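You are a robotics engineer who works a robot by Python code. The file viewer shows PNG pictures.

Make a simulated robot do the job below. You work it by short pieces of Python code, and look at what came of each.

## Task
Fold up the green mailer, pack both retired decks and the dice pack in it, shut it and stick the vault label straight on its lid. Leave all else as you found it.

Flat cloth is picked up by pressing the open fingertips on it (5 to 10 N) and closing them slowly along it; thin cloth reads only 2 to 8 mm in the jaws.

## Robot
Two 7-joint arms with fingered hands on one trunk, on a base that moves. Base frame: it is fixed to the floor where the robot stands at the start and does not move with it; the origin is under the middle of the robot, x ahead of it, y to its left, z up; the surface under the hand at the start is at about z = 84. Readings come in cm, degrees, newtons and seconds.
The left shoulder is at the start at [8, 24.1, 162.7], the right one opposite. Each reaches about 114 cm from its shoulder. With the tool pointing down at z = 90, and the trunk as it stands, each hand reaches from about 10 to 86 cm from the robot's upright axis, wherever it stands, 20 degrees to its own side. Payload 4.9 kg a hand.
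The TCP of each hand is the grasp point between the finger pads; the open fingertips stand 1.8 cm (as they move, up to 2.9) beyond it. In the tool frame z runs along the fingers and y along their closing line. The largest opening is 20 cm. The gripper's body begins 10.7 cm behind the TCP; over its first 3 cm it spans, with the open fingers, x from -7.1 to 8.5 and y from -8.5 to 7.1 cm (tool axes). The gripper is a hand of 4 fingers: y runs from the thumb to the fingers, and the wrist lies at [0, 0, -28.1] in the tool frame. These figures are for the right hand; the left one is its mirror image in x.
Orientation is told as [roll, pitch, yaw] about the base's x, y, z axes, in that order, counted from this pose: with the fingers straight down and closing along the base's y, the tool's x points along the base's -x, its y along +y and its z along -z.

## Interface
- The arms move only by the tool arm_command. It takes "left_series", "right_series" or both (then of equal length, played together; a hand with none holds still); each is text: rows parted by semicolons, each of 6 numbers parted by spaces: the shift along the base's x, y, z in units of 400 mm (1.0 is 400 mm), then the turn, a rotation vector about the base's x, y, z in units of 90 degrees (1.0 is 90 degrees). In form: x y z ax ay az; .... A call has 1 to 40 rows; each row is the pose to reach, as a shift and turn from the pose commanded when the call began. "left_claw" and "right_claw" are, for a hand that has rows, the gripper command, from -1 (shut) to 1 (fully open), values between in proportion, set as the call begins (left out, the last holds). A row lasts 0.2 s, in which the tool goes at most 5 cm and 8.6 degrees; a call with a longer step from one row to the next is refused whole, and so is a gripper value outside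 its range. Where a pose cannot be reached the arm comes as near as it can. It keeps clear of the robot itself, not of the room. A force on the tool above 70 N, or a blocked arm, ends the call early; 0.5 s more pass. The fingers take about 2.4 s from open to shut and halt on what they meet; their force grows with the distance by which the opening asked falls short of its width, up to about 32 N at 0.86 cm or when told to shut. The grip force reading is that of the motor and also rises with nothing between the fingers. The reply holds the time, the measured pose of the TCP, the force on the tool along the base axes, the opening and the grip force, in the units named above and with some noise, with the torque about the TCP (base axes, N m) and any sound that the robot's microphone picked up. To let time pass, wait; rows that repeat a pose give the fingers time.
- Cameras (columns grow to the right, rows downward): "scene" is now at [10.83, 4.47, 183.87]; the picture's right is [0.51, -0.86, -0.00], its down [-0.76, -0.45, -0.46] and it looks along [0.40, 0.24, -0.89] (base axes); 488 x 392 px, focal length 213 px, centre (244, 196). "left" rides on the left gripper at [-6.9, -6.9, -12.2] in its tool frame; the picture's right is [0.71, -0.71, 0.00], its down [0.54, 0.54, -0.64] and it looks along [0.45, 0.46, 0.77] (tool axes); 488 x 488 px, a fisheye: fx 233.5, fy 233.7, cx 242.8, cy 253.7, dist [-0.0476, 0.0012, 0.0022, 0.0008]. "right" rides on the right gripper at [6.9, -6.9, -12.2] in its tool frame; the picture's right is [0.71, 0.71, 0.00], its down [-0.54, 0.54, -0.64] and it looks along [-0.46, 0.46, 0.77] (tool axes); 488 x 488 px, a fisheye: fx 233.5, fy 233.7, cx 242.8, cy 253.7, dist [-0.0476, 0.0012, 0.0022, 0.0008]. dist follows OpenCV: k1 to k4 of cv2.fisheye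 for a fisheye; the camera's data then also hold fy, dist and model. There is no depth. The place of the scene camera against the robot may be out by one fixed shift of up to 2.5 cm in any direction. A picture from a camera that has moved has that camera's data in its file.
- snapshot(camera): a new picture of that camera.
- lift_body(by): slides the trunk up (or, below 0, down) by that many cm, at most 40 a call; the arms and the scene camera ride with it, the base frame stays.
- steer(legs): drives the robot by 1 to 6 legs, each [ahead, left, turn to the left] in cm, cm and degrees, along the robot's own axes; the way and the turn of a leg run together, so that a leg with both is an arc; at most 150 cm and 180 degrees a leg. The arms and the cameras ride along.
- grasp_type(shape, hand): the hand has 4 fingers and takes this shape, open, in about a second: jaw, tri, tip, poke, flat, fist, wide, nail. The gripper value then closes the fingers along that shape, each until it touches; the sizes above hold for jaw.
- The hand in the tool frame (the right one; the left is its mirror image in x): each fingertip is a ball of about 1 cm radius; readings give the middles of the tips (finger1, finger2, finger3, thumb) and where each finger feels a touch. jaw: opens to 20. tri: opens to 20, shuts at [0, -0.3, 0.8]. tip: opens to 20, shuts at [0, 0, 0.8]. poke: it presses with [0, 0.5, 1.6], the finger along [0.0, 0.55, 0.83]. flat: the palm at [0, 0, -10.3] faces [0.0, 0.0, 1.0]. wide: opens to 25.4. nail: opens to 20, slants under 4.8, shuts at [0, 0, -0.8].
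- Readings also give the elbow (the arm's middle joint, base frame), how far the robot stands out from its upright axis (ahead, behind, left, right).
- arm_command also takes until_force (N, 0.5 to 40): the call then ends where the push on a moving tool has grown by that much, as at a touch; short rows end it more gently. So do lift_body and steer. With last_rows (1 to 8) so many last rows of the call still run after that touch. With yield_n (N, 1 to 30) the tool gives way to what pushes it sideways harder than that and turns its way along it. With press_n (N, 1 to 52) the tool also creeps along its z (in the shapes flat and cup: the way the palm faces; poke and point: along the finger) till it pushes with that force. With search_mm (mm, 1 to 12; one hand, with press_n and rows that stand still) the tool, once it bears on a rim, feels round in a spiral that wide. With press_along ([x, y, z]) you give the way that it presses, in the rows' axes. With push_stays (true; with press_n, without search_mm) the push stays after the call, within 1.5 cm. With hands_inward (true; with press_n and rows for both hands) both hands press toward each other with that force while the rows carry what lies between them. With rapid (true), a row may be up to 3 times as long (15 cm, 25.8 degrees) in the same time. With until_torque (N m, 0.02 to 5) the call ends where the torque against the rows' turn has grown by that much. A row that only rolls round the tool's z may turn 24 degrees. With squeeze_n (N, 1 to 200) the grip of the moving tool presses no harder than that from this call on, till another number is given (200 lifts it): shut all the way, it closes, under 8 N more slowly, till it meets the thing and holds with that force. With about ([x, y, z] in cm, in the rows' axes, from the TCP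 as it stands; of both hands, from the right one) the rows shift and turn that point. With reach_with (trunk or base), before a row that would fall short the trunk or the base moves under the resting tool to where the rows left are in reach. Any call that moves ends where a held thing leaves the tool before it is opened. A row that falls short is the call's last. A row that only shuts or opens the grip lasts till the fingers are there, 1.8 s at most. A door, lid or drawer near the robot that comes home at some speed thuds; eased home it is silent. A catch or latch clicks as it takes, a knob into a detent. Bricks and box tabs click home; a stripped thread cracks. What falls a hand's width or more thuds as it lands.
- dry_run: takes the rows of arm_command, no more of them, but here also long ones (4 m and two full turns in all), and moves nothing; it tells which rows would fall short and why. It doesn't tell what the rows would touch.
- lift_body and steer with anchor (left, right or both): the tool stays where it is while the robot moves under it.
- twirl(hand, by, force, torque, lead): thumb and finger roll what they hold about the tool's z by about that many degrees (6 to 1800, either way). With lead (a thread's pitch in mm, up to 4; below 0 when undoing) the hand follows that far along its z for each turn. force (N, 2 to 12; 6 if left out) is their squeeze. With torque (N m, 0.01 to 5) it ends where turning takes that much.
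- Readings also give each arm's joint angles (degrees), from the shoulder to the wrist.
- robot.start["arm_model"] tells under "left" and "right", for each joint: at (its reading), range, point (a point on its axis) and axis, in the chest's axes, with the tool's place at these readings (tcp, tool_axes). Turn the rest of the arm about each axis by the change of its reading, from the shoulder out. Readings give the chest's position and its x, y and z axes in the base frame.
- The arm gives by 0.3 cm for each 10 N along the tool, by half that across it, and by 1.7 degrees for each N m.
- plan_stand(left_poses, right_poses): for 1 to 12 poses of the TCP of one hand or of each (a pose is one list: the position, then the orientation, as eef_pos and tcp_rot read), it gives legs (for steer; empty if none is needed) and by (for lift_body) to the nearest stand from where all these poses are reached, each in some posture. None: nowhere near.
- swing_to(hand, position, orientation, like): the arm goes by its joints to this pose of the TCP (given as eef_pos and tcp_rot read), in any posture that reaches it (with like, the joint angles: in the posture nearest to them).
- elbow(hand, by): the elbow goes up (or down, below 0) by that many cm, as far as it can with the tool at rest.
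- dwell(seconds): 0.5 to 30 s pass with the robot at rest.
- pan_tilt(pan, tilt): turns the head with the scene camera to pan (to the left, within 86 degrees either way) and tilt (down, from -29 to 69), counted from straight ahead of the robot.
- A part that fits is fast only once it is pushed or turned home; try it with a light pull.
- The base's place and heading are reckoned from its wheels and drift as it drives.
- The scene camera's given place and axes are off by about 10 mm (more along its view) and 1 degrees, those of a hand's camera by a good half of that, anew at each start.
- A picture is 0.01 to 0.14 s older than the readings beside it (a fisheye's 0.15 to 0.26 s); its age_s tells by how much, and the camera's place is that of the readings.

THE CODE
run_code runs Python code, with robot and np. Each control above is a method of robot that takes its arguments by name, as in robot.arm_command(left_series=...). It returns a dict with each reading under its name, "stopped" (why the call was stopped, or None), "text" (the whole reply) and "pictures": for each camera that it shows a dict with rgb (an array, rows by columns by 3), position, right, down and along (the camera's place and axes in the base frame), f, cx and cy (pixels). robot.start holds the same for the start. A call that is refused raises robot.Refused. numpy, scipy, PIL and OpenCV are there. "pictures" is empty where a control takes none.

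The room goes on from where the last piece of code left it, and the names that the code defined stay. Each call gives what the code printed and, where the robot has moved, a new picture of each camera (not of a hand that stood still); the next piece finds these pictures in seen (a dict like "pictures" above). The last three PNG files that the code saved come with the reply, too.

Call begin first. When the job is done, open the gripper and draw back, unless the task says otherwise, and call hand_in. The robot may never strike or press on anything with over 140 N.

Request:
begin()

```text
The code runs in /workdir/runs/start0.
t: 0.0
left_eef_pos: [54.58, 51.85, 105.8]
left_tcp_rot: [-0.1, 0.1, -0.1]
left_ft_force: [0.0, -0.9, -0.5]
left_torque: [0.01, 0.03, -0.01]
left_gripper_width: 19.99
left_finger_force: 0.1
left_shape: jaw
left_fingertips: [[-11.0, 0.0, 0.76], [0.01, 10.99, 0.8], [11.05, -0.06, 0.83], [0.01, -10.96, 0.82]]
left_joint angles: [21.0, 14.0, 11.7, 101.8, -3.0, -115.4, 56.4]
left_elbow: [21.55, 30.13, 120.2]
right_eef_pos: [67.86, -5.1, 109.52]
right_tcp_rot: [0.0, 0.1, -0.1]
right_ft_force: [0.2, 0.9, -0.7]
right_torque: [0.02, -0.01, 0.02]
right_gripper_width: 20.01
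right_finger_force: 0.0
right_shape: jaw
right_fingertips: [[10.89, 0.09, 0.73], [0.03, 10.83, 0.81], [-10.93, 0.07, 0.85], [0.04, -11.01, 0.78]]
right_joint angles: [1.7, 27.7, -27.0, 89.5, 13.3, -113.9, -61.9]
right_elbow: [32.14, -23.1, 124.67]
trunk travel left (down, up): [-64.4, 19.6]
robot x, y, heading: [0.11, -0.09, 0.2]
stands out: [79.8, 30.0, 63.8, 31.9]
chest position: [0.68, 0.18, 162.55]
chest axes: [[1.0, 0.0, -0.004], [0.0, 1.0, -0.0012], [0.004, 0.0012, 1.0]]
head pan, tilt: [30.9, 62.2]
at 0 s; pictures: scene, right, left
```

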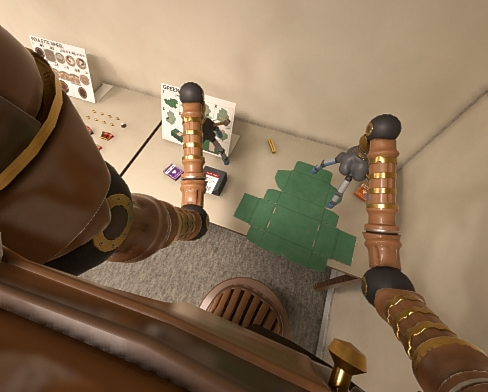

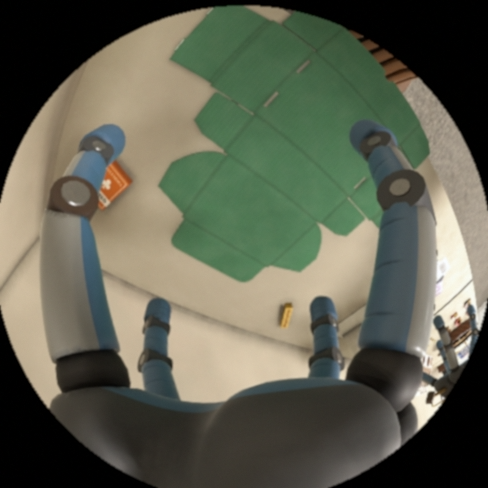

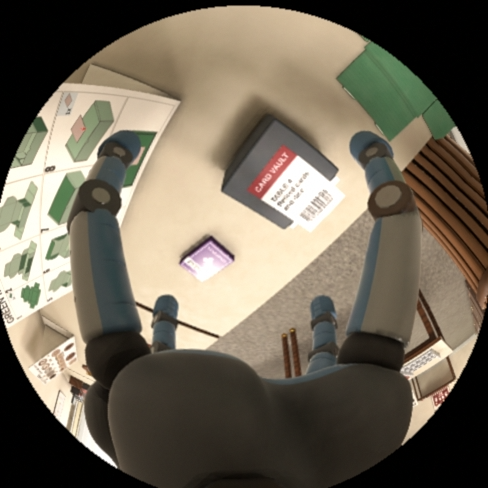

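```python
import cv2, json
from PIL import Image
print(robot.start.keys())
print(robot.start['arm_model'])
for k,p in robot.start['pictures'].items():
    print(k,{a:(b if a!='rgb' else b.shape) for a,b in p.items()})
def save(p,name,crop=None,s=3):
    im=p['rgb'] if isinstance(p,dict) else p
    if crop: im=im[crop[1]:crop[3],crop[0]:crop[2]]
    im=cv2.resize(im,None,fx=s,fy=s,interpolation=cv2.INTER_CUBIC)
    Image.fromarray(im).save(name)
save(robot.start['pictures']['scene'],'a.png',s=3)
save(robot.start['pictures']['left'],'b.png',s=2.5)
save(robot.start['pictures']['right'],'c.png',s=2.5)
import time
```

```text
dict_keys(['stopped', 'text', 't', 'left_eef_pos', 'left_tcp_rot', 'left_ft_force', 'left_torque', 'left_gripper_width', 'left_finger_force', 'left_shape', 'left_fingertips', 'left_joint angles', 'left_elbow', 'right_eef_pos', 'right_tcp_rot', 'right_ft_force', 'right_torque', 'right_gripper_width', 'right_finger_force', 'right_shape', 'right_fingertips', 'right_joint angles', 'right_elbow', 'trunk travel left (down, up)', 'robot x, y, heading', 'stands out', 'chest position', 'chest axes', 'head pan, tilt', 'pictures', 'arm_model'])
{'left': {'at': [21.02, 14.04, 11.65, 101.78, -3.02, -115.36, 56.36], 'range': [[-107.0, 107.0], [-66.0, 124.0], [-147.0, 147.0], [2.0, 147.0], [-164.0, 164.0], [-115.0, 115.0], [-172.0, 172.0]], 'point': [[7.31, 23.89, 11.1], [7.35, 23.9, 0.07], [10.44, 25.08, -12.93], [21.02, 30.03, -42.27], [32.54, 37.44, -40.26], [53.58, 51.47, -28.07], [53.62, 51.48, -35.07]], 'axis': [[-0.004, -0.0012, 1.0], [0.3587, -0.9335, 0.0003], [-0.2303, -0.0882, 0.9691], [0.534, -0.844, 0.0501], [-0.7494, -0.4999, -0.4342], [0.5539, -0.8326, 0.0026], [-0.0068, -0.0014, 1.0]], 'slides': [False, False, False, False, False, False, False], 'tcp':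 [53.77, 51.51, -56.14], 'tool_axes': [[-1.0, 0.0001, -0.0068], [0.0, 1.0, 0.0014], [0.0068, 0.0014, -1.0]]}, 'right': {'at': [1.7, 27.68, -27.02, 89.55, 13.27, -113.85, -61.92], 'range': [[-107.0, 107.0], [-66.0, 124.0], [-147.0, 147.0], [2.0, 147.0], [-164.0, 164.0], [-115.0, 115.0], [-172.0, 172.0]], 'point': [[7.31, -24.3, 11.05], [7.35, -24.29, 0.02], [13.63, -24.46, -11.84], [31.59, -23.08, -37.78], [44.12, -17.46, -36.03], [66.69, -5.39, -24.5], [66.74, -5.38, -31.5]], 'axis': [[0.004, 0.0012, -1.0], [-0.0297, -0.9996, -0.0013], [0.4678, -0.0128, -0.8837], [0.3748, -0.9027, 0.2114], [0.8041, 0.43, 0.4105], [0.4708, -0.8823, 0.0022], [0.0069, 0.0013, -1.0]], 'slides': [False, False, False, False, False, False, False], 'tcp': [66.89, -5.36, -52.57], 'tool_axes': [[-1.0, -0.0001, -0.0069], [-0.0001, 1.0, 0.0013], [0.0069, 0.0013, -1.0]]}}
scene {'position': array([ 10.83,   4.47, 183.87]), 'right': array([ 0.5132, -0.8582, -0.001 ]), 'down': array([-0.7612, -0.4547, -0.4625]), 'along': array([ 0.3964,  0.2381, -0.8866]), 'f': 213.3, 'cx': 244.0, 'cy': 196.0, 'age_s': 0.02, 'rgb': (392, 488, 3)}
right {'position': array([ 60.9, -11.9, 121.9]), 'right': array([-7.075e-01,  7.067e-01, -5.000e-04]), 'down': array([0.5429, 0.5439, 0.6399]), 'along': array([ 0.4524,  0.4525, -0.7685]), 'f': 233.5, 'cx': 242.8, 'cy': 253.7, 'fy': 233.7, 'dist': array([-0.0476,  0.0012,  0.0022,  0.0008]), 'model': 'fisheye', 'age_s': 0.203, 'rgb': (488, 488, 3)}
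left {'position': array([ 61.53,  45.08, 118.22]), 'right': array([-7.079e-01, -7.064e-01,  1.000e-04]), 'down': array([-0.5412,  0.5425,  0.6423]), 'along': array([-0.4538,  0.4547, -0.7664]), 'f': 233.5, 'cx': 242.8, 'cy': 253.7, 'fy': 233.7, 'dist': array([-0.0476,  0.0012,  0.0022,  0.0008]), 'model': 'fisheye', 'age_s': 0.181, 'rgb': (488, 488, 3)}
at 0 s; pictures: a.png, b.png, c.png
```

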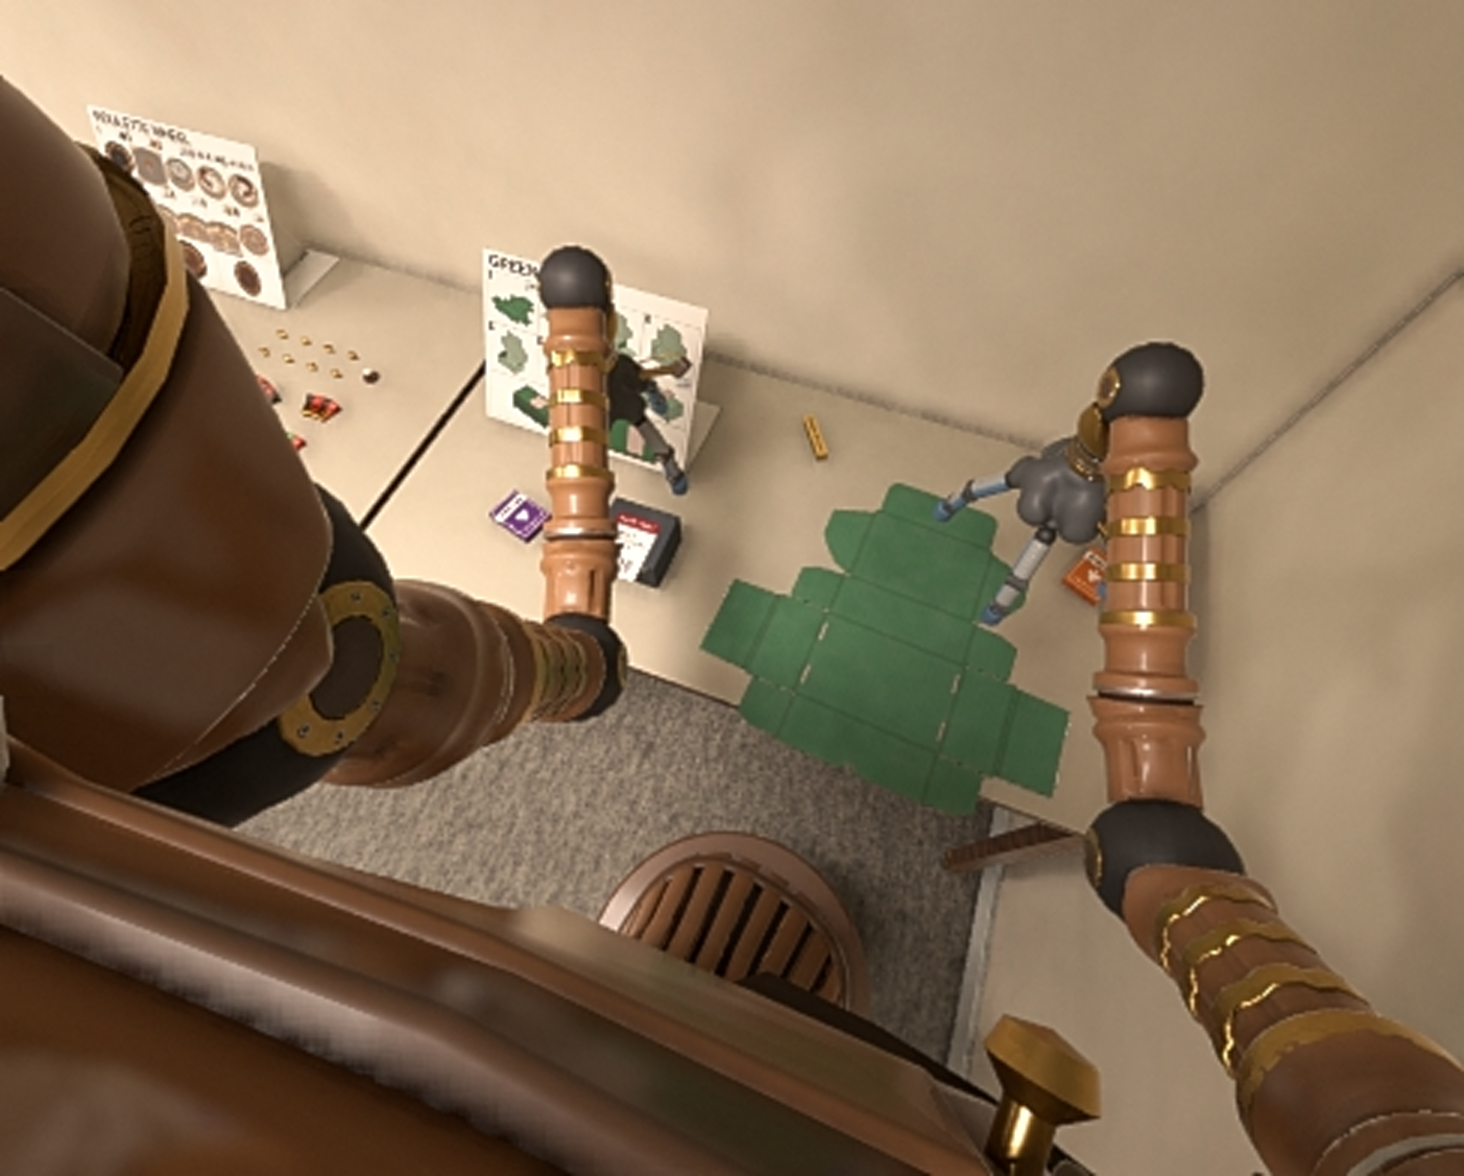

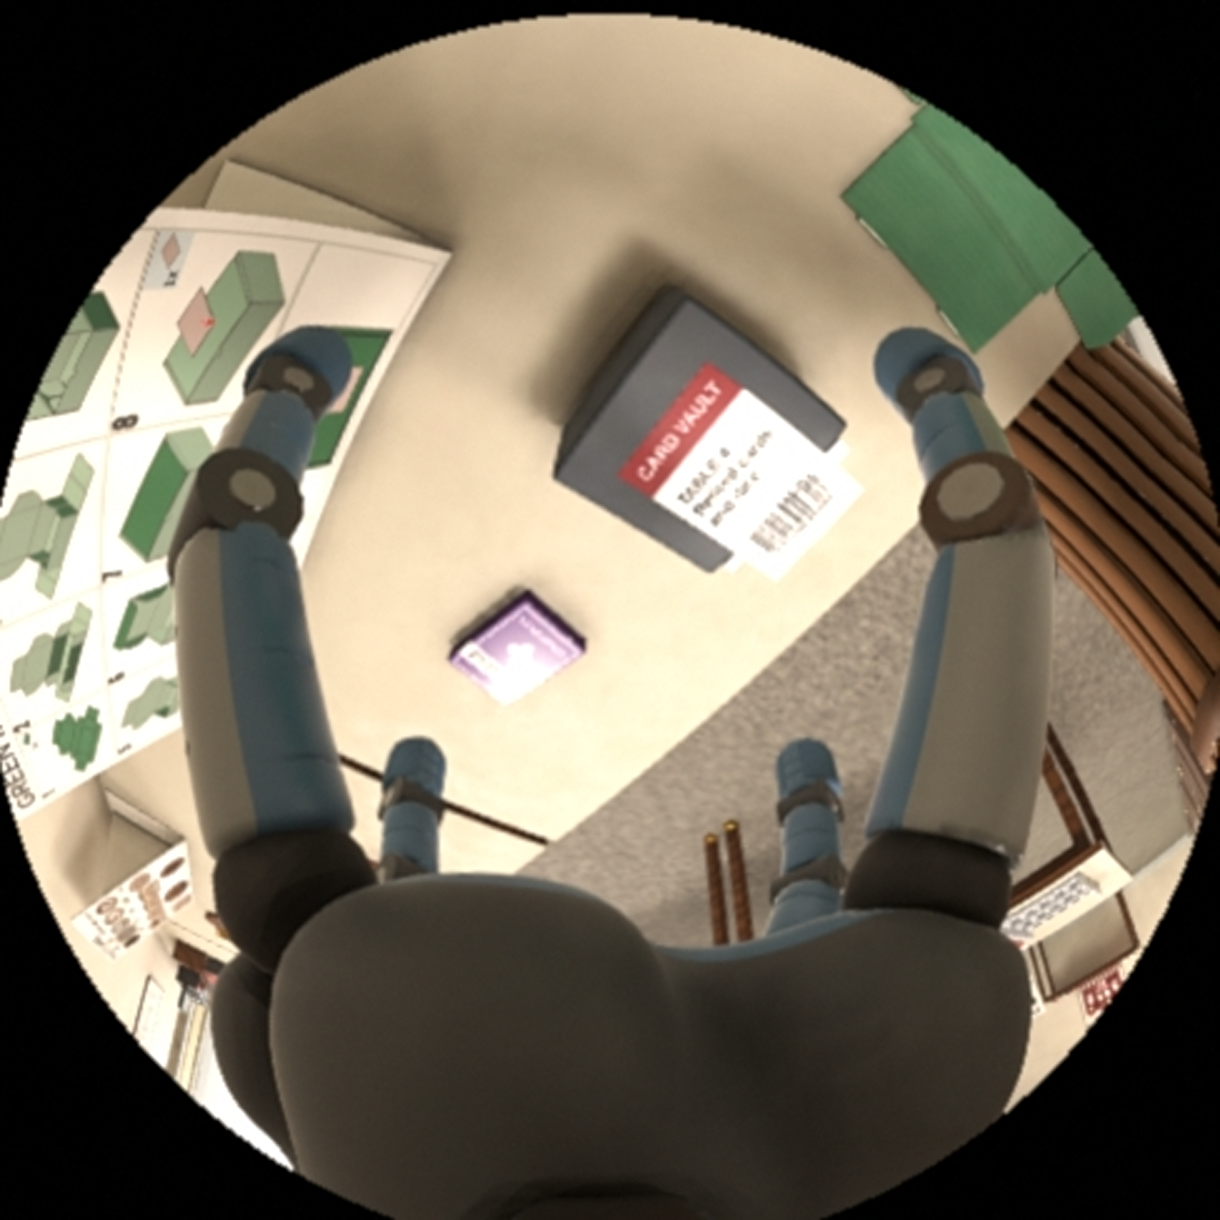

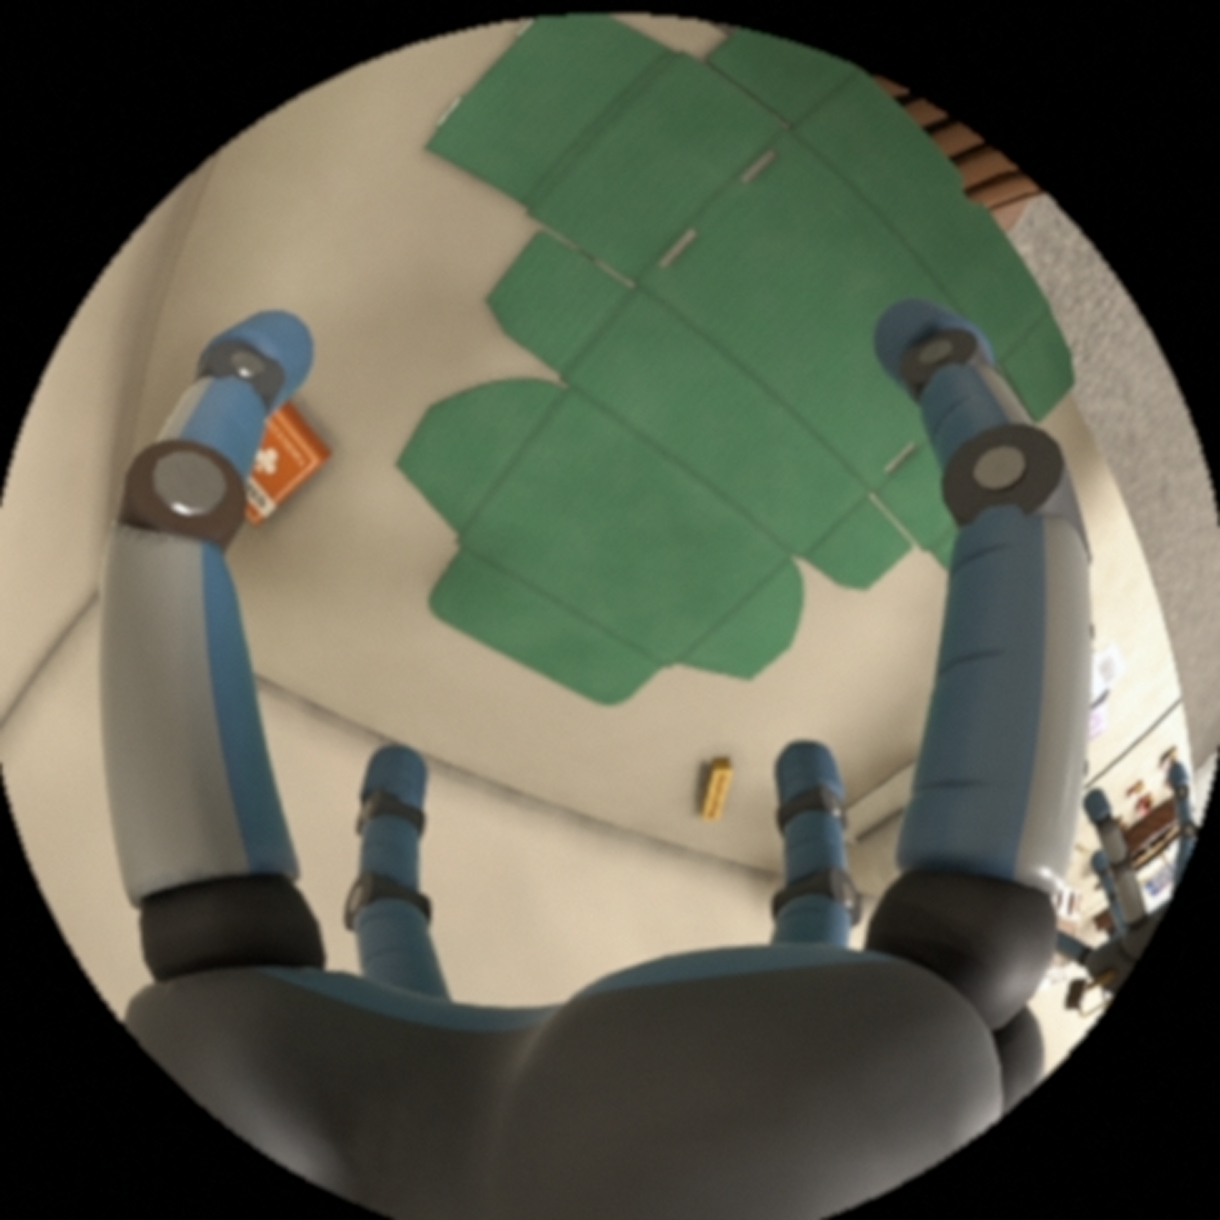

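```python
from scipy.spatial.transform import Rotation as Rot
def proj(p,P):
    P=np.asarray(P,float); d=P-p['position']
    x=d@p['right']; y=d@p['down']; z=d@p['along']
    if p.get('model')=='fisheye':
        r=np.hypot(x,y)+1e-12; th=np.arctan2(r,z); k=p['dist']
        thd=th*(1+k[0]*th**2+k[1]*th**4+k[2]*th**6+k[3]*th**8)
        u=p['f']*thd*x/r+p['cx']; v=p['fy']*thd*y/r+p['cy']
        bad=th>1.3
    else:
        zz=np.where(z>1e-3,z,1e-3)
        u=p['f']*x/zz+p['cx']; v=p['f']*y/zz+p['cy']; bad=z<=1e-3
    u=np.where(bad,-1000,u); v=np.where(bad,-1000,v)
    return np.stack([u,v],-1)
def ray(p,u,v):
    if p.get('model')=='fisheye':
        a=(u-p['cx'])/p['f']; b=(v-p['cy'])/p['fy']; thd=np.hypot(a,b)+1e-12; k=p['dist']; th=thd
        for _ in range(30): th=thd/(1+k[0]*th**2+k[1]*th**4+k[2]*th**6+k[3]*th**8)
        d=np.array([np.sin(th)*a/thd,np.sin(th)*b/thd,np.cos(th)])
    else:
        d=np.array([(u-p['cx'])/p['f'],(v-p['cy'])/p['f'],1.]); d/=np.linalg.norm(d)
    return d[0]*p['right']+d[1]*p['down']+d[2]*p['along']
def hit(p,u,v,z=84.):
    d=ray(p,u,v); return p['position']+d*(z-p['position'][2])/d[2]
def tri(obs):
    A=np.zeros((3,3)); b=np.zeros(3)
    for p,u,v in obs:
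        d=ray(p,u,v); M=np.eye(3)-np.outer(d,d); A+=M; b+=M@p['position']
    X=np.linalg.solve(A,b)
    return X,[float(np.linalg.norm(np.cross(X-p['position'],ray(p,u,v)))) for p,u,v in obs]
def ortho(p,xr,yr,z=84.,s=12,name=None,grid=5):
    # up = +x, left = +y
    xs=np.arange(xr[1],xr[0],-1/s); ys=np.arange(yr[1],yr[0],-1/s)
    Y,X=np.meshgrid(ys,xs); P=np.stack([X,Y,np.full_like(X,z)],-1)
    uv=proj(p,P).astype(np.float32)
    im=cv2.remap(p['rgb'],uv[...,0],uv[...,1],cv2.INTER_CUBIC)
    im=np.ascontiguousarray(im)
    if grid:
        ov=im.copy()
        for x in np.arange(np.ceil(xr[0]/grid)*grid,xr[1],grid):
            r=int(round((xr[1]-x)*s)); cv2.line(ov,(0,r),(im.shape[1],r),(0,0,255),1); cv2.putText(im,'%g'%x,(2,r-2),0,0.45,(255,0,0),1);cv2.putText(ov,'%g'%x,(2,r-2),0,0.45,(255,0,0),1)
        for y in np.arange(np.ceil(yr[0]/grid)*grid,yr[1],grid):
            c=int(round((yr[1]-y)*s)); cv2.line(ov,(c,0),(c,im.shape[0]),(0,0,255),1); cv2.putText(im,'%g'%y,(c+2,12),0,0.45,(255,0,0),1);cv2.putText(ov,'%g'%y,(c+2,12),0,0.45,(255,0,0),1)
        im=cv2.addWeighted(ov,0.3,im,0.7,0)
    if name: Image.fromarray(im).save(name)
    return im
def look(p,target,fov=50,n=900,up=(0,0,1),name=None):
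    a=np.asarray(target,float)-p['position']; a/=np.linalg.norm(a)
    r=np.cross(a,up); r/=np.linalg.norm(r); d=np.cross(a,r)
    f=n/2/np.tan(np.radians(fov/2))
    U,V=np.meshgrid(np.arange(n)-n/2,np.arange(n)-n/2)
    P=p['position']+a*100+(U[...,None]*r+V[...,None]*d)/f*100
    uv=proj(p,P).astype(np.float32)
    im=cv2.remap(p['rgb'],uv[...,0],uv[...,1],cv2.INTER_CUBIC)
    if name: Image.fromarray(im).save(name)
    return dict(rgb=im,position=p['position'],right=r,down=d,along=a,f=f,cx=n/2,cy=n/2)
S0=robot.start['pictures']
ortho(S0['scene'],(20,110),(-45,100),s=9,name='a.png');
ortho(S0['right'],(25,105),(-45,50),s=12,name='b.png');
```

```text
at 0 s; pictures: a.png, b.png
```

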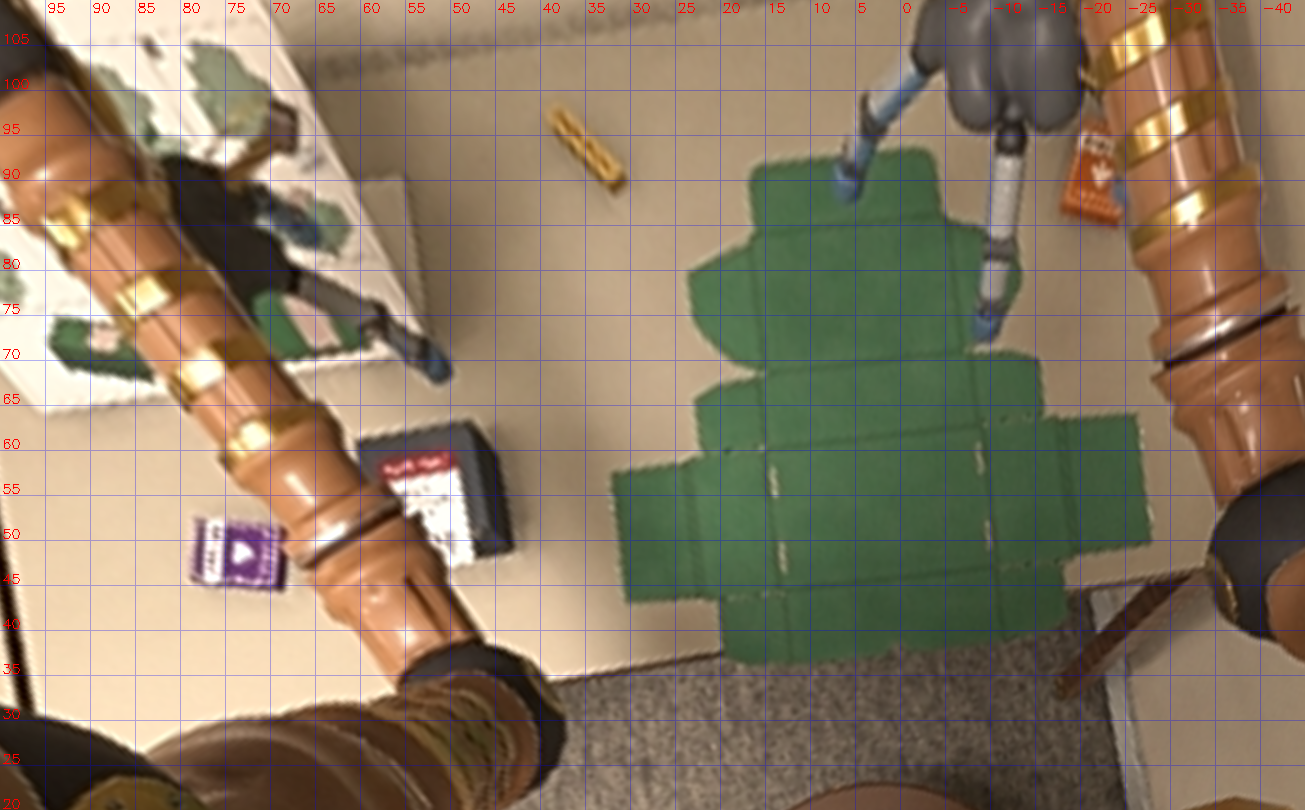

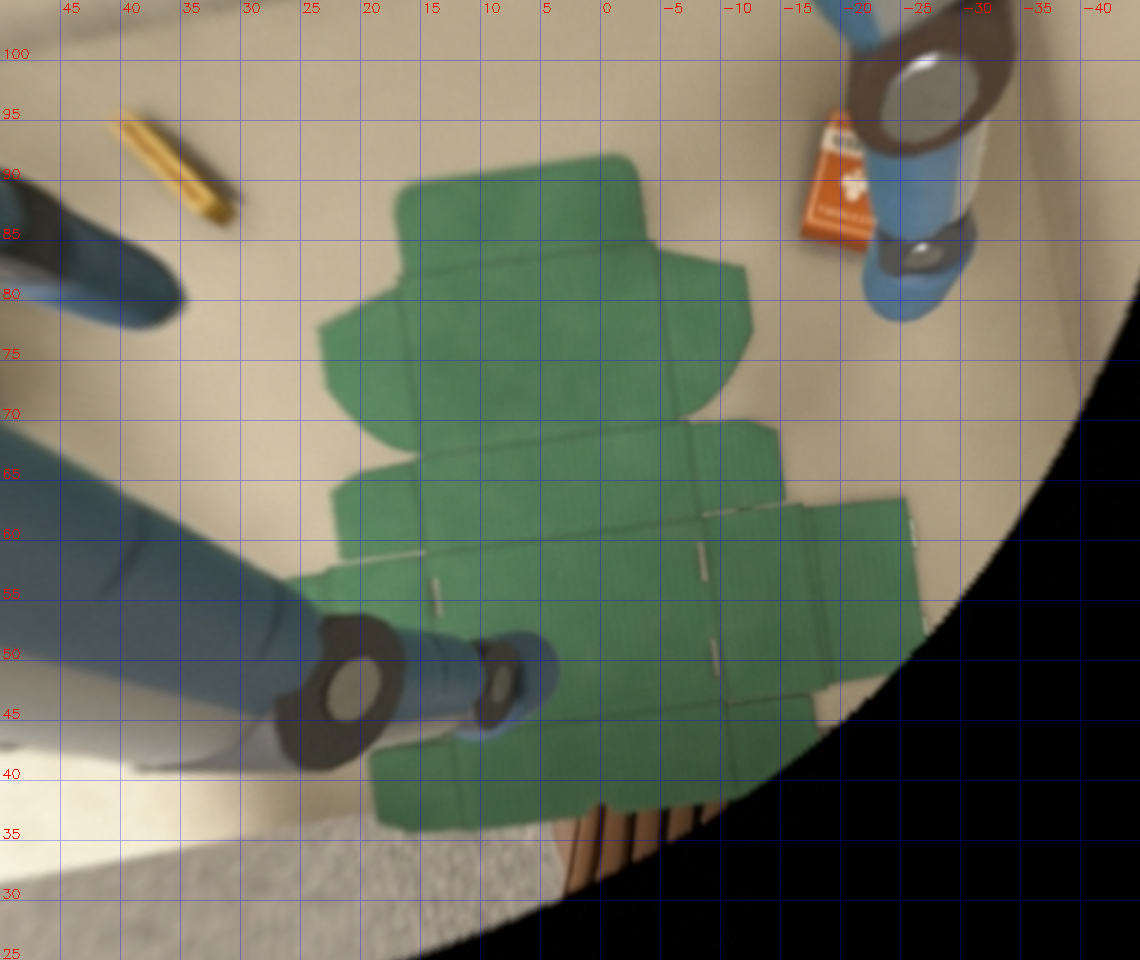

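```python
R0=np.diag([-1.,1,-1])
def rpy2R(a): return Rot.from_euler('xyz',a,degrees=True).as_matrix()@R0
def R2rpy(R): return Rot.from_matrix(R@R0).as_euler('xyz',degrees=True)
last=robot.start
CMD={h:(np.array(last[h+'_eef_pos']),rpy2R(last[h+'_tcp_rot'])) for h in('left','right')}
def pose(h): return np.array(last[h+'_eef_pos'],float),rpy2R(last[h+'_tcp_rot'])
def tips(h):
    p,R=pose(h); return p+np.array(last[h+'_fingertips'])@R.T
look(S0['left'],(68,75,95),fov=75,name='a.png');
ortho(S0['left'],(30,70),(35,85),z=90,s=22,name='b.png');
r=robot.dry_run(left_series='-0.3 0 0 0 0 0')
print(r['text'])
```

```text
every row is in reach
left fingertips at the last pose, as now bent (base frame): [[53.5, 51.7, 105.3], [42.5, 62.7, 105.3], [31.5, 51.7, 105.3], [42.5, 40.7, 105.3]]
at 0 s; pictures: scene, a.png, b.png
```

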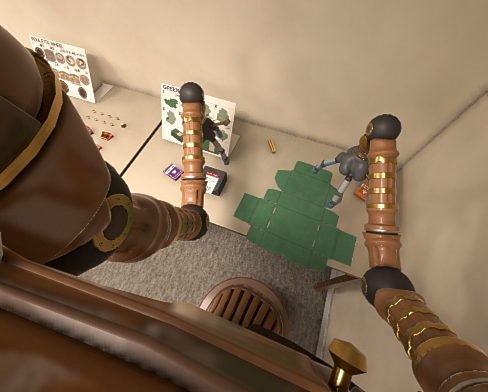

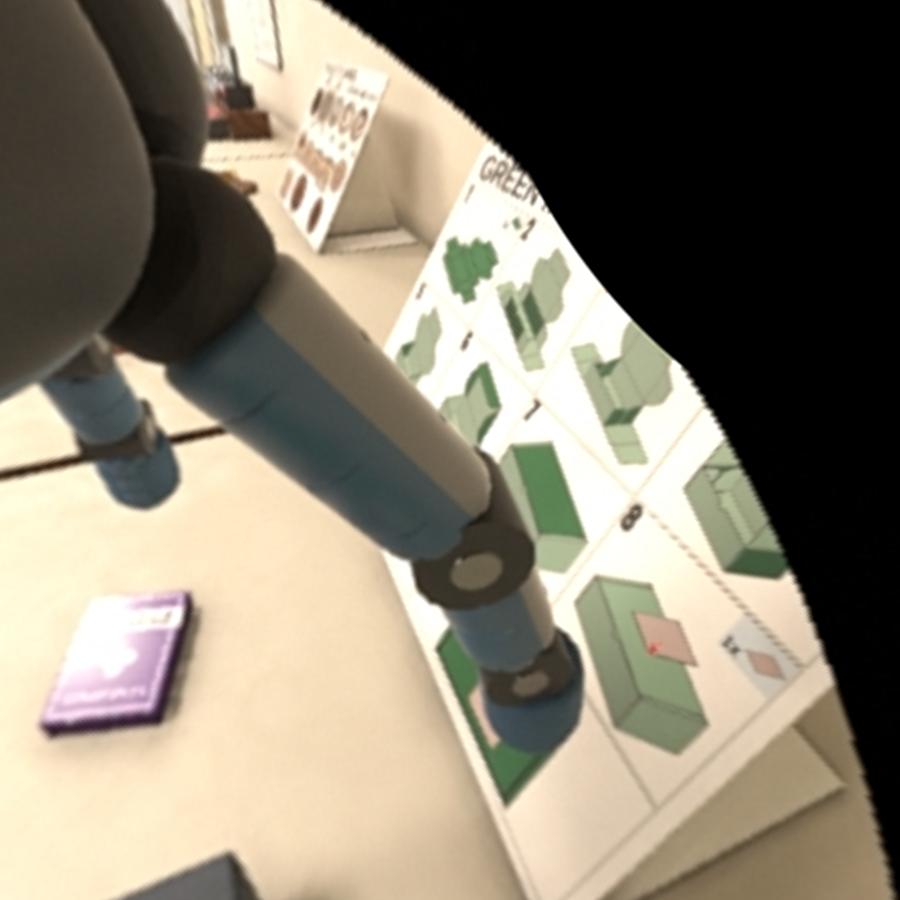

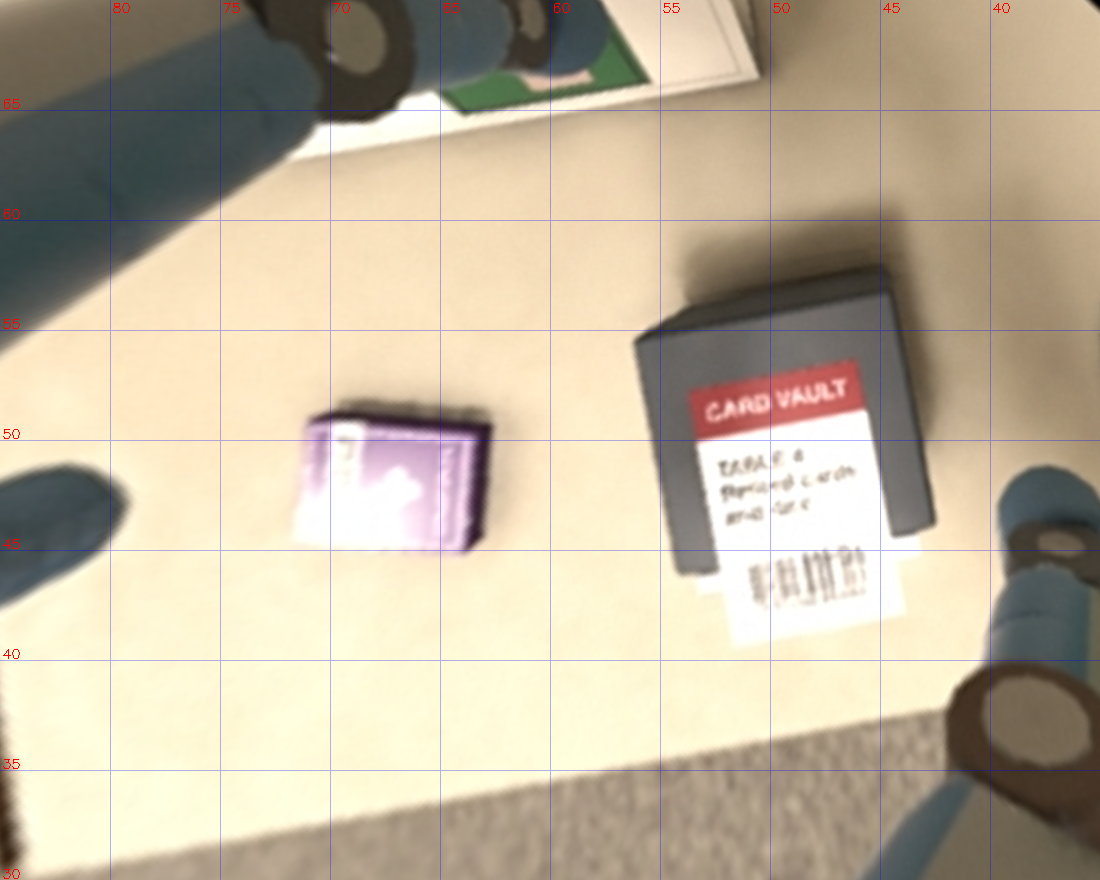

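```python
from scipy.spatial.transform import Slerp
def upd(r,hands=(),targets=None):
    global last
    last=r
    for h in hands:
        if r['stopped'] or targets is None or h not in targets: CMD[h]=pose(h)
        else: CMD[h]=targets[h]
def show(r=None,hands=('left','right')):
    r=r or last
    print('t',r['t'],'stopped:',r['stopped'])
    for h in hands:
        print(' ',h,r[h+'_eef_pos'],r[h+'_tcp_rot'],'F',r[h+'_ft_force'],'T',r[h+'_torque'],'w',r[h+'_gripper_width'],'ff',r[h+'_finger_force'])
    known=('t:','left_eef','left_tcp','left_ft','left_torque','left_gripper','left_finger_force','left_shape','left_fingertips','left_joint','left_elbow','right_eef','right_tcp','right_ft','right_torque','right_gripper','right_finger_force','right_shape','right_fingertips','right_joint','right_elbow','trunk travel','robot x','stands out','chest','head pan')
    for l in r['text'].split('\n'):
        if l.strip() and not l.startswith(known): print('  >',l)
def interp(a,b,t):
    p=a[0]+(b[0]-a[0])*t
    rv=Rot.from_matrix(b[1]@a[1].T).as_rotvec()
    return p,Rot.from_rotvec(rv*t).as_matrix()@a[1]
def nsteps(a,b,step,ang):
    d=np.linalg.norm(b[0]-a[0]); g=np.degrees(Rot.from_matrix(b[1]@a[1].T).magnitude())
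    return max(1,int(np.ceil(max(d/step,g/ang)-1e-6)))
def rowtxt(base,ps):
    out=[]
    for p,R in ps:
        v=np.r_[(p-base[0])/40,Rot.from_matrix(R@base[1].T).as_rotvec()/(np.pi/2)]
        out.append(' '.join('%.5f'%x for x in v))
    return '; '.join(out)
def norm_wp(h,w,prev):
    if w is None: return prev
    p,R=w
    p=prev[0] if p is None else np.array(p,float)
    if R is None: R=prev[1]
    R=np.array(R,float)
    if R.shape==(3,): R=rpy2R(R)
    return p,R
def plan(left=None,right=None,step=4.,ang=7.,hold=0):
    W={h:w for h,w in(('left',left),('right',right)) if w is not None}
    for h in W:
        if isinstance(W[h],tuple): W[h]=[W[h]]
    n=max(len(w) for w in W.values())
    cur={h:CMD[h] for h in W}; rows={h:[] for h in W}
    for i in range(n):
        nx={h:norm_wp(h,W[h][i] if i<len(W[h]) else None,cur[h]) for h in W}
        k=max(nsteps(cur[h],nx[h],step,ang) for h in W)
        for h in W: rows[h]+=[interp(cur[h],nx[h],(j+1)/k) for j in range(k)]
        cur=nx
    for h in W: rows[h]+=[cur[h]]*hold
    return rows
def go(left=None,right=None,step=4.,ang=7.,hold=0,quiet=False,**kw):
    rows=plan(left,right,step,ang,hold)
    n=len(next(iter(rows.values())))
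    for i in range(0,n,40):
        a={h+'_series':rowtxt(CMD[h],rows[h][i:i+40]) for h in rows}
        r=robot.arm_command(**a,**kw)
        soft=any(k in kw for k in('press_n','yield_n'))
        upd(r,rows.keys(),None if soft else {h:rows[h][i:i+40][-1] for h in rows})
        if r['stopped']: break
    for h in rows:
        e=np.linalg.norm(pose(h)[0]-rows[h][-1][0]); g=np.degrees(Rot.from_matrix(pose(h)[1]@rows[h][-1][1].T).magnitude())
        if (e>0.6 or g>2.5) and not r['stopped'] and not soft: print('!! off target',h,round(e,2),round(g,1))
    if not quiet: show(r,tuple(rows.keys()))
    return r
def dry(left=None,right=None):
    rows=plan(left,right,10,20)
    r=robot.dry_run(**{h+'_series':rowtxt(CMD[h],rows[h][:40]) for h in rows}); print(r['text']); return r
def snap(c):
    return robot.snapshot(camera=c)['pictures'][c]
dry(left=[((42,55,114),None),((45,74,114),(0,-75,-20))]);
```

```text
every row is in reach
left fingertips at the last pose, as now bent (base frame): [[48.3, 72.6, 124.7], [49.4, 83.9, 114.0], [43.0, 74.5, 103.4], [41.9, 63.2, 114.1]]
at 0 s; pictures: scene
```

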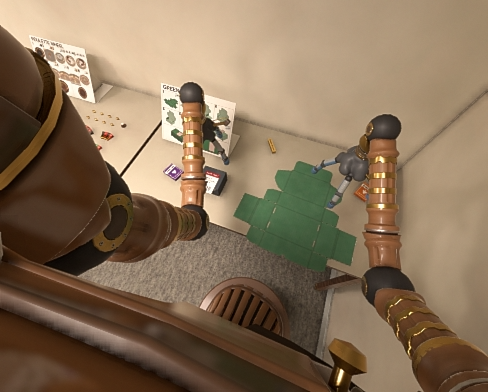

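```python
go(left=[((42,55,114),None),((48,76,112),(0,-80,-25))]);
p=snap('left'); print(p['position'],p['along'])
look(p,(73,74,98),fov=80,n=1100,name='a.png');
```

```text
t 5.5 stopped: None
  left [47.88, 76.19, 112.14] [-0.8, -80.0, -24.5] F [0.2, 0.5, 1.0] T [0.0, 0.03, 0.0] w 19.99 ff 0.1
  > left joints allow a turn about the tool's z of: [110.0, -230.0]
[ 35.11  74.75 121.19] [ 0.8055  0.1195 -0.5805]
at 5 s; pictures: scene, left, a.png
```

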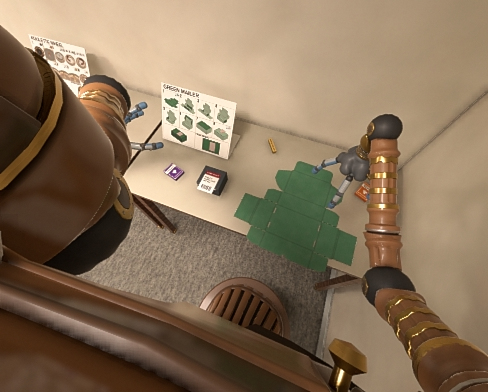

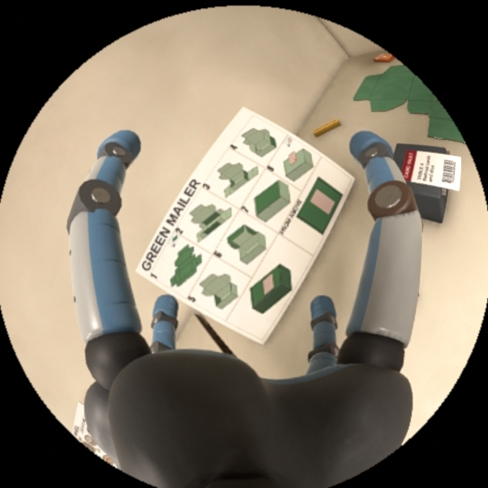

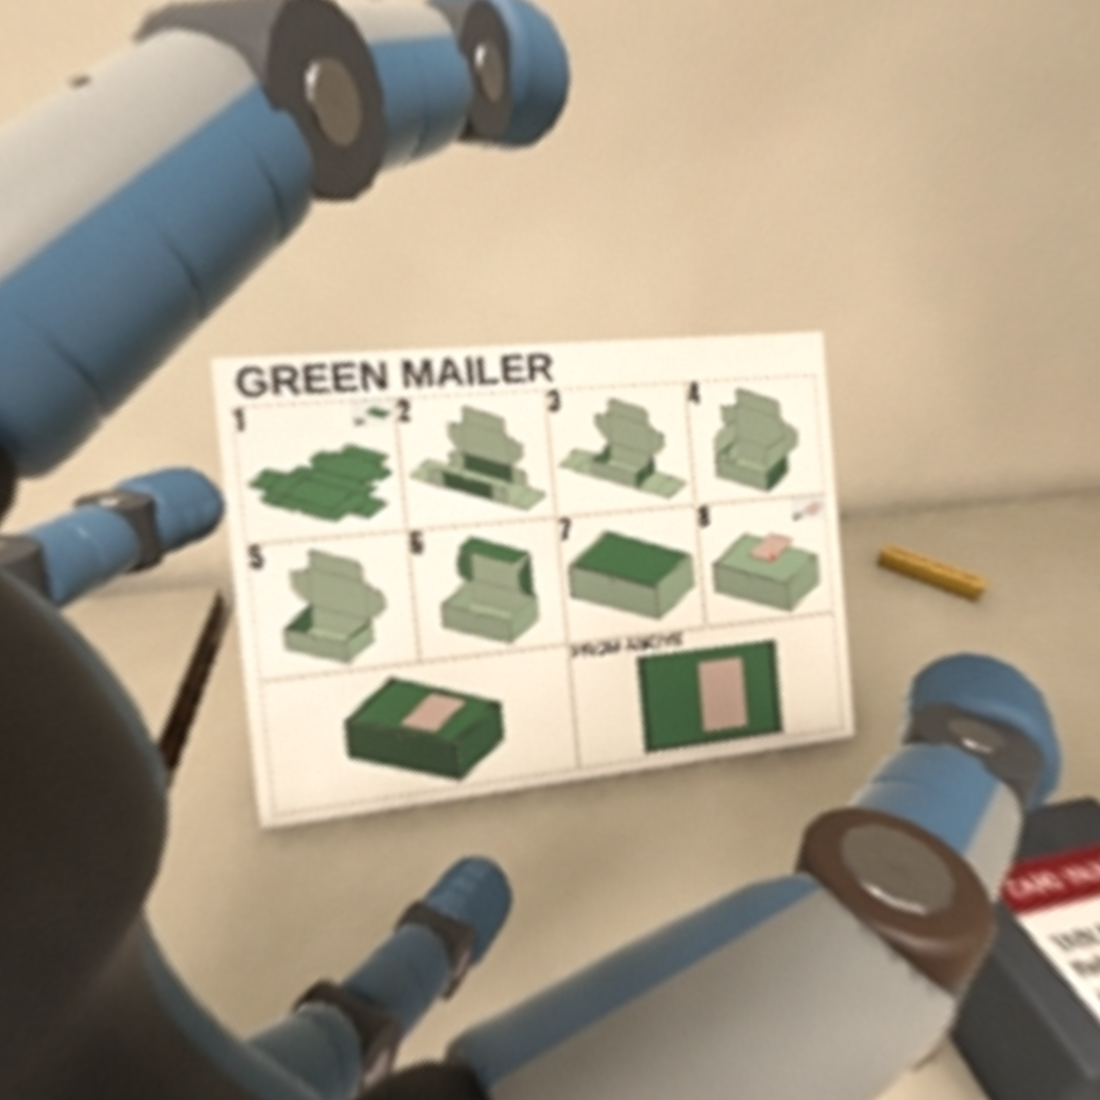

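```python
P1=seen['left']; P1s=seen['scene']
v=look(p,(73,74,98),fov=80,n=1100)
for (a,b) in [((212,358),(162,83)),((822,331),(236,103)),((853,736),(228,159)),((263,826),(162,139))]:
    print(tri([(v,*a),(P1s,*b)]))
save(P1s,'a.png',crop=(130,60,400,290),s=5)
```

```text
(array([ 79.84715715,  97.02768568, 109.646517  ]), [0.6222390609792505, 0.6221657111480637])
(array([ 85.5038154 ,  53.89980628, 110.32695034]), [0.9978504902440509, 0.9977902890006165])
(array([70.28194673, 51.38885499, 83.93980499]), [0.9559124672178794, 0.9558738200774033])
(array([61.37560719, 92.03593611, 86.27477333]), [0.7127863112030376, 0.7127196517153845])
at 5 s; pictures: a.png
```

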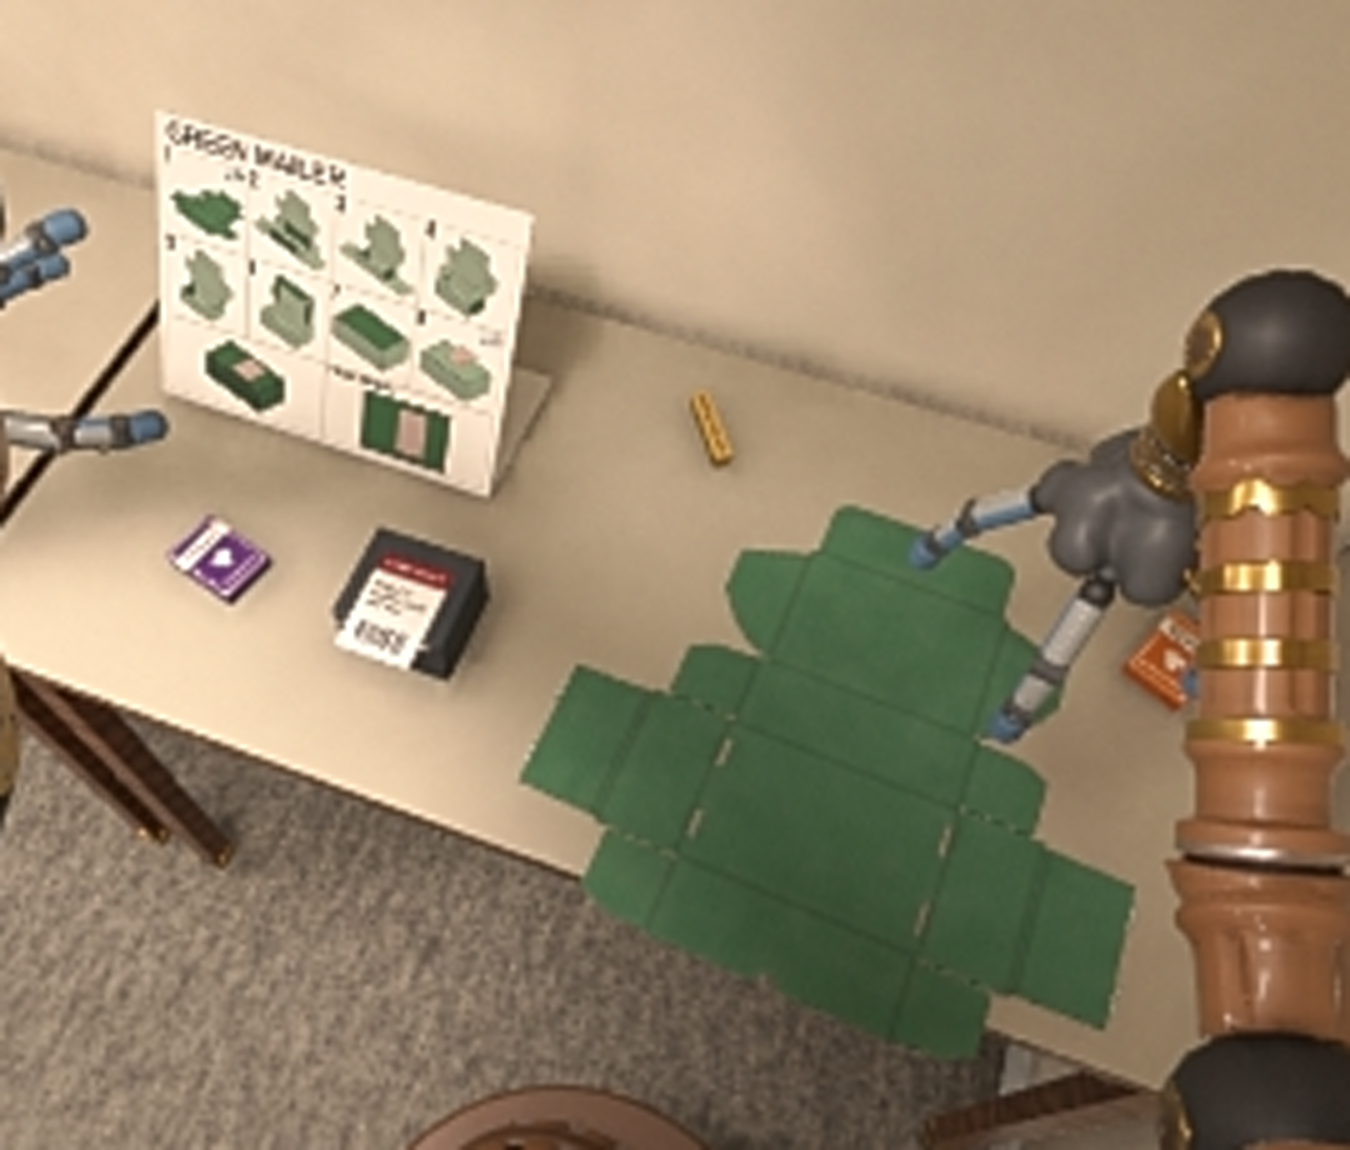

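```python
go(left=((63,83,111),(0,-80,-25)));
pA=snap('left')
go(left=((66,66,111),(0,-80,-25)));
pB=snap('left')
def planeview(p,o,ex,ey,w,h,s,name=None):
    U,V=np.meshgrid(np.arange(0,w,1/s),np.arange(0,h,1/s))
    P=np.array(o,float)+U[...,None]*ex+V[...,None]*ey
    uv=proj(p,P).astype(np.float32); im=cv2.remap(p['rgb'],uv[...,0],uv[...,1],cv2.INTER_CUBIC)
    if name: Image.fromarray(im).save(name)
    return im
ex=np.array([7.,-42,0]);ex/=np.linalg.norm(ex); ey=np.array([-15.3,-2.5,-26.]);ey/=np.linalg.norm(ey)
planeview(pA,np.array([78.5,97,110.5])-2*ex-2*ey,ex,ey,47,35,30,'a.png');planeview(pB,np.array([78.5,97,110.5])-2*ex-2*ey,ex,ey,47,35,30,'b.png');
```

```text
!! off target left 4.18 0.3
t 7.3 stopped: None
  left [59.28, 81.14, 111.41] [-1.4, -80.0, -23.5] F [-0.2, 0.9, 0.7] T [-0.02, -0.01, -0.02] w 19.99 ff 0.1
  > left hand out of reach, approached as far as the arm can: row 4 (row 4: the arm is stretched; short by 1.0 cm and 0.0 degrees)
  > left joints allow a turn about the tool's z of: [130.0, -210.0]
!! off target left 4.47 0.2
t 9.8 stopped: None
  left [62.24, 63.72, 111.8] [-1.3, -80.0, -23.7] F [-0.1, -0.6, 0.0] T [-0.05, 0.01, 0.02] w 19.99 ff 0.0
  > left joints allow a turn about the tool's z of: [120.0, -230.0]
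at 10 s; pictures: scene, left, a.png, b.png
```

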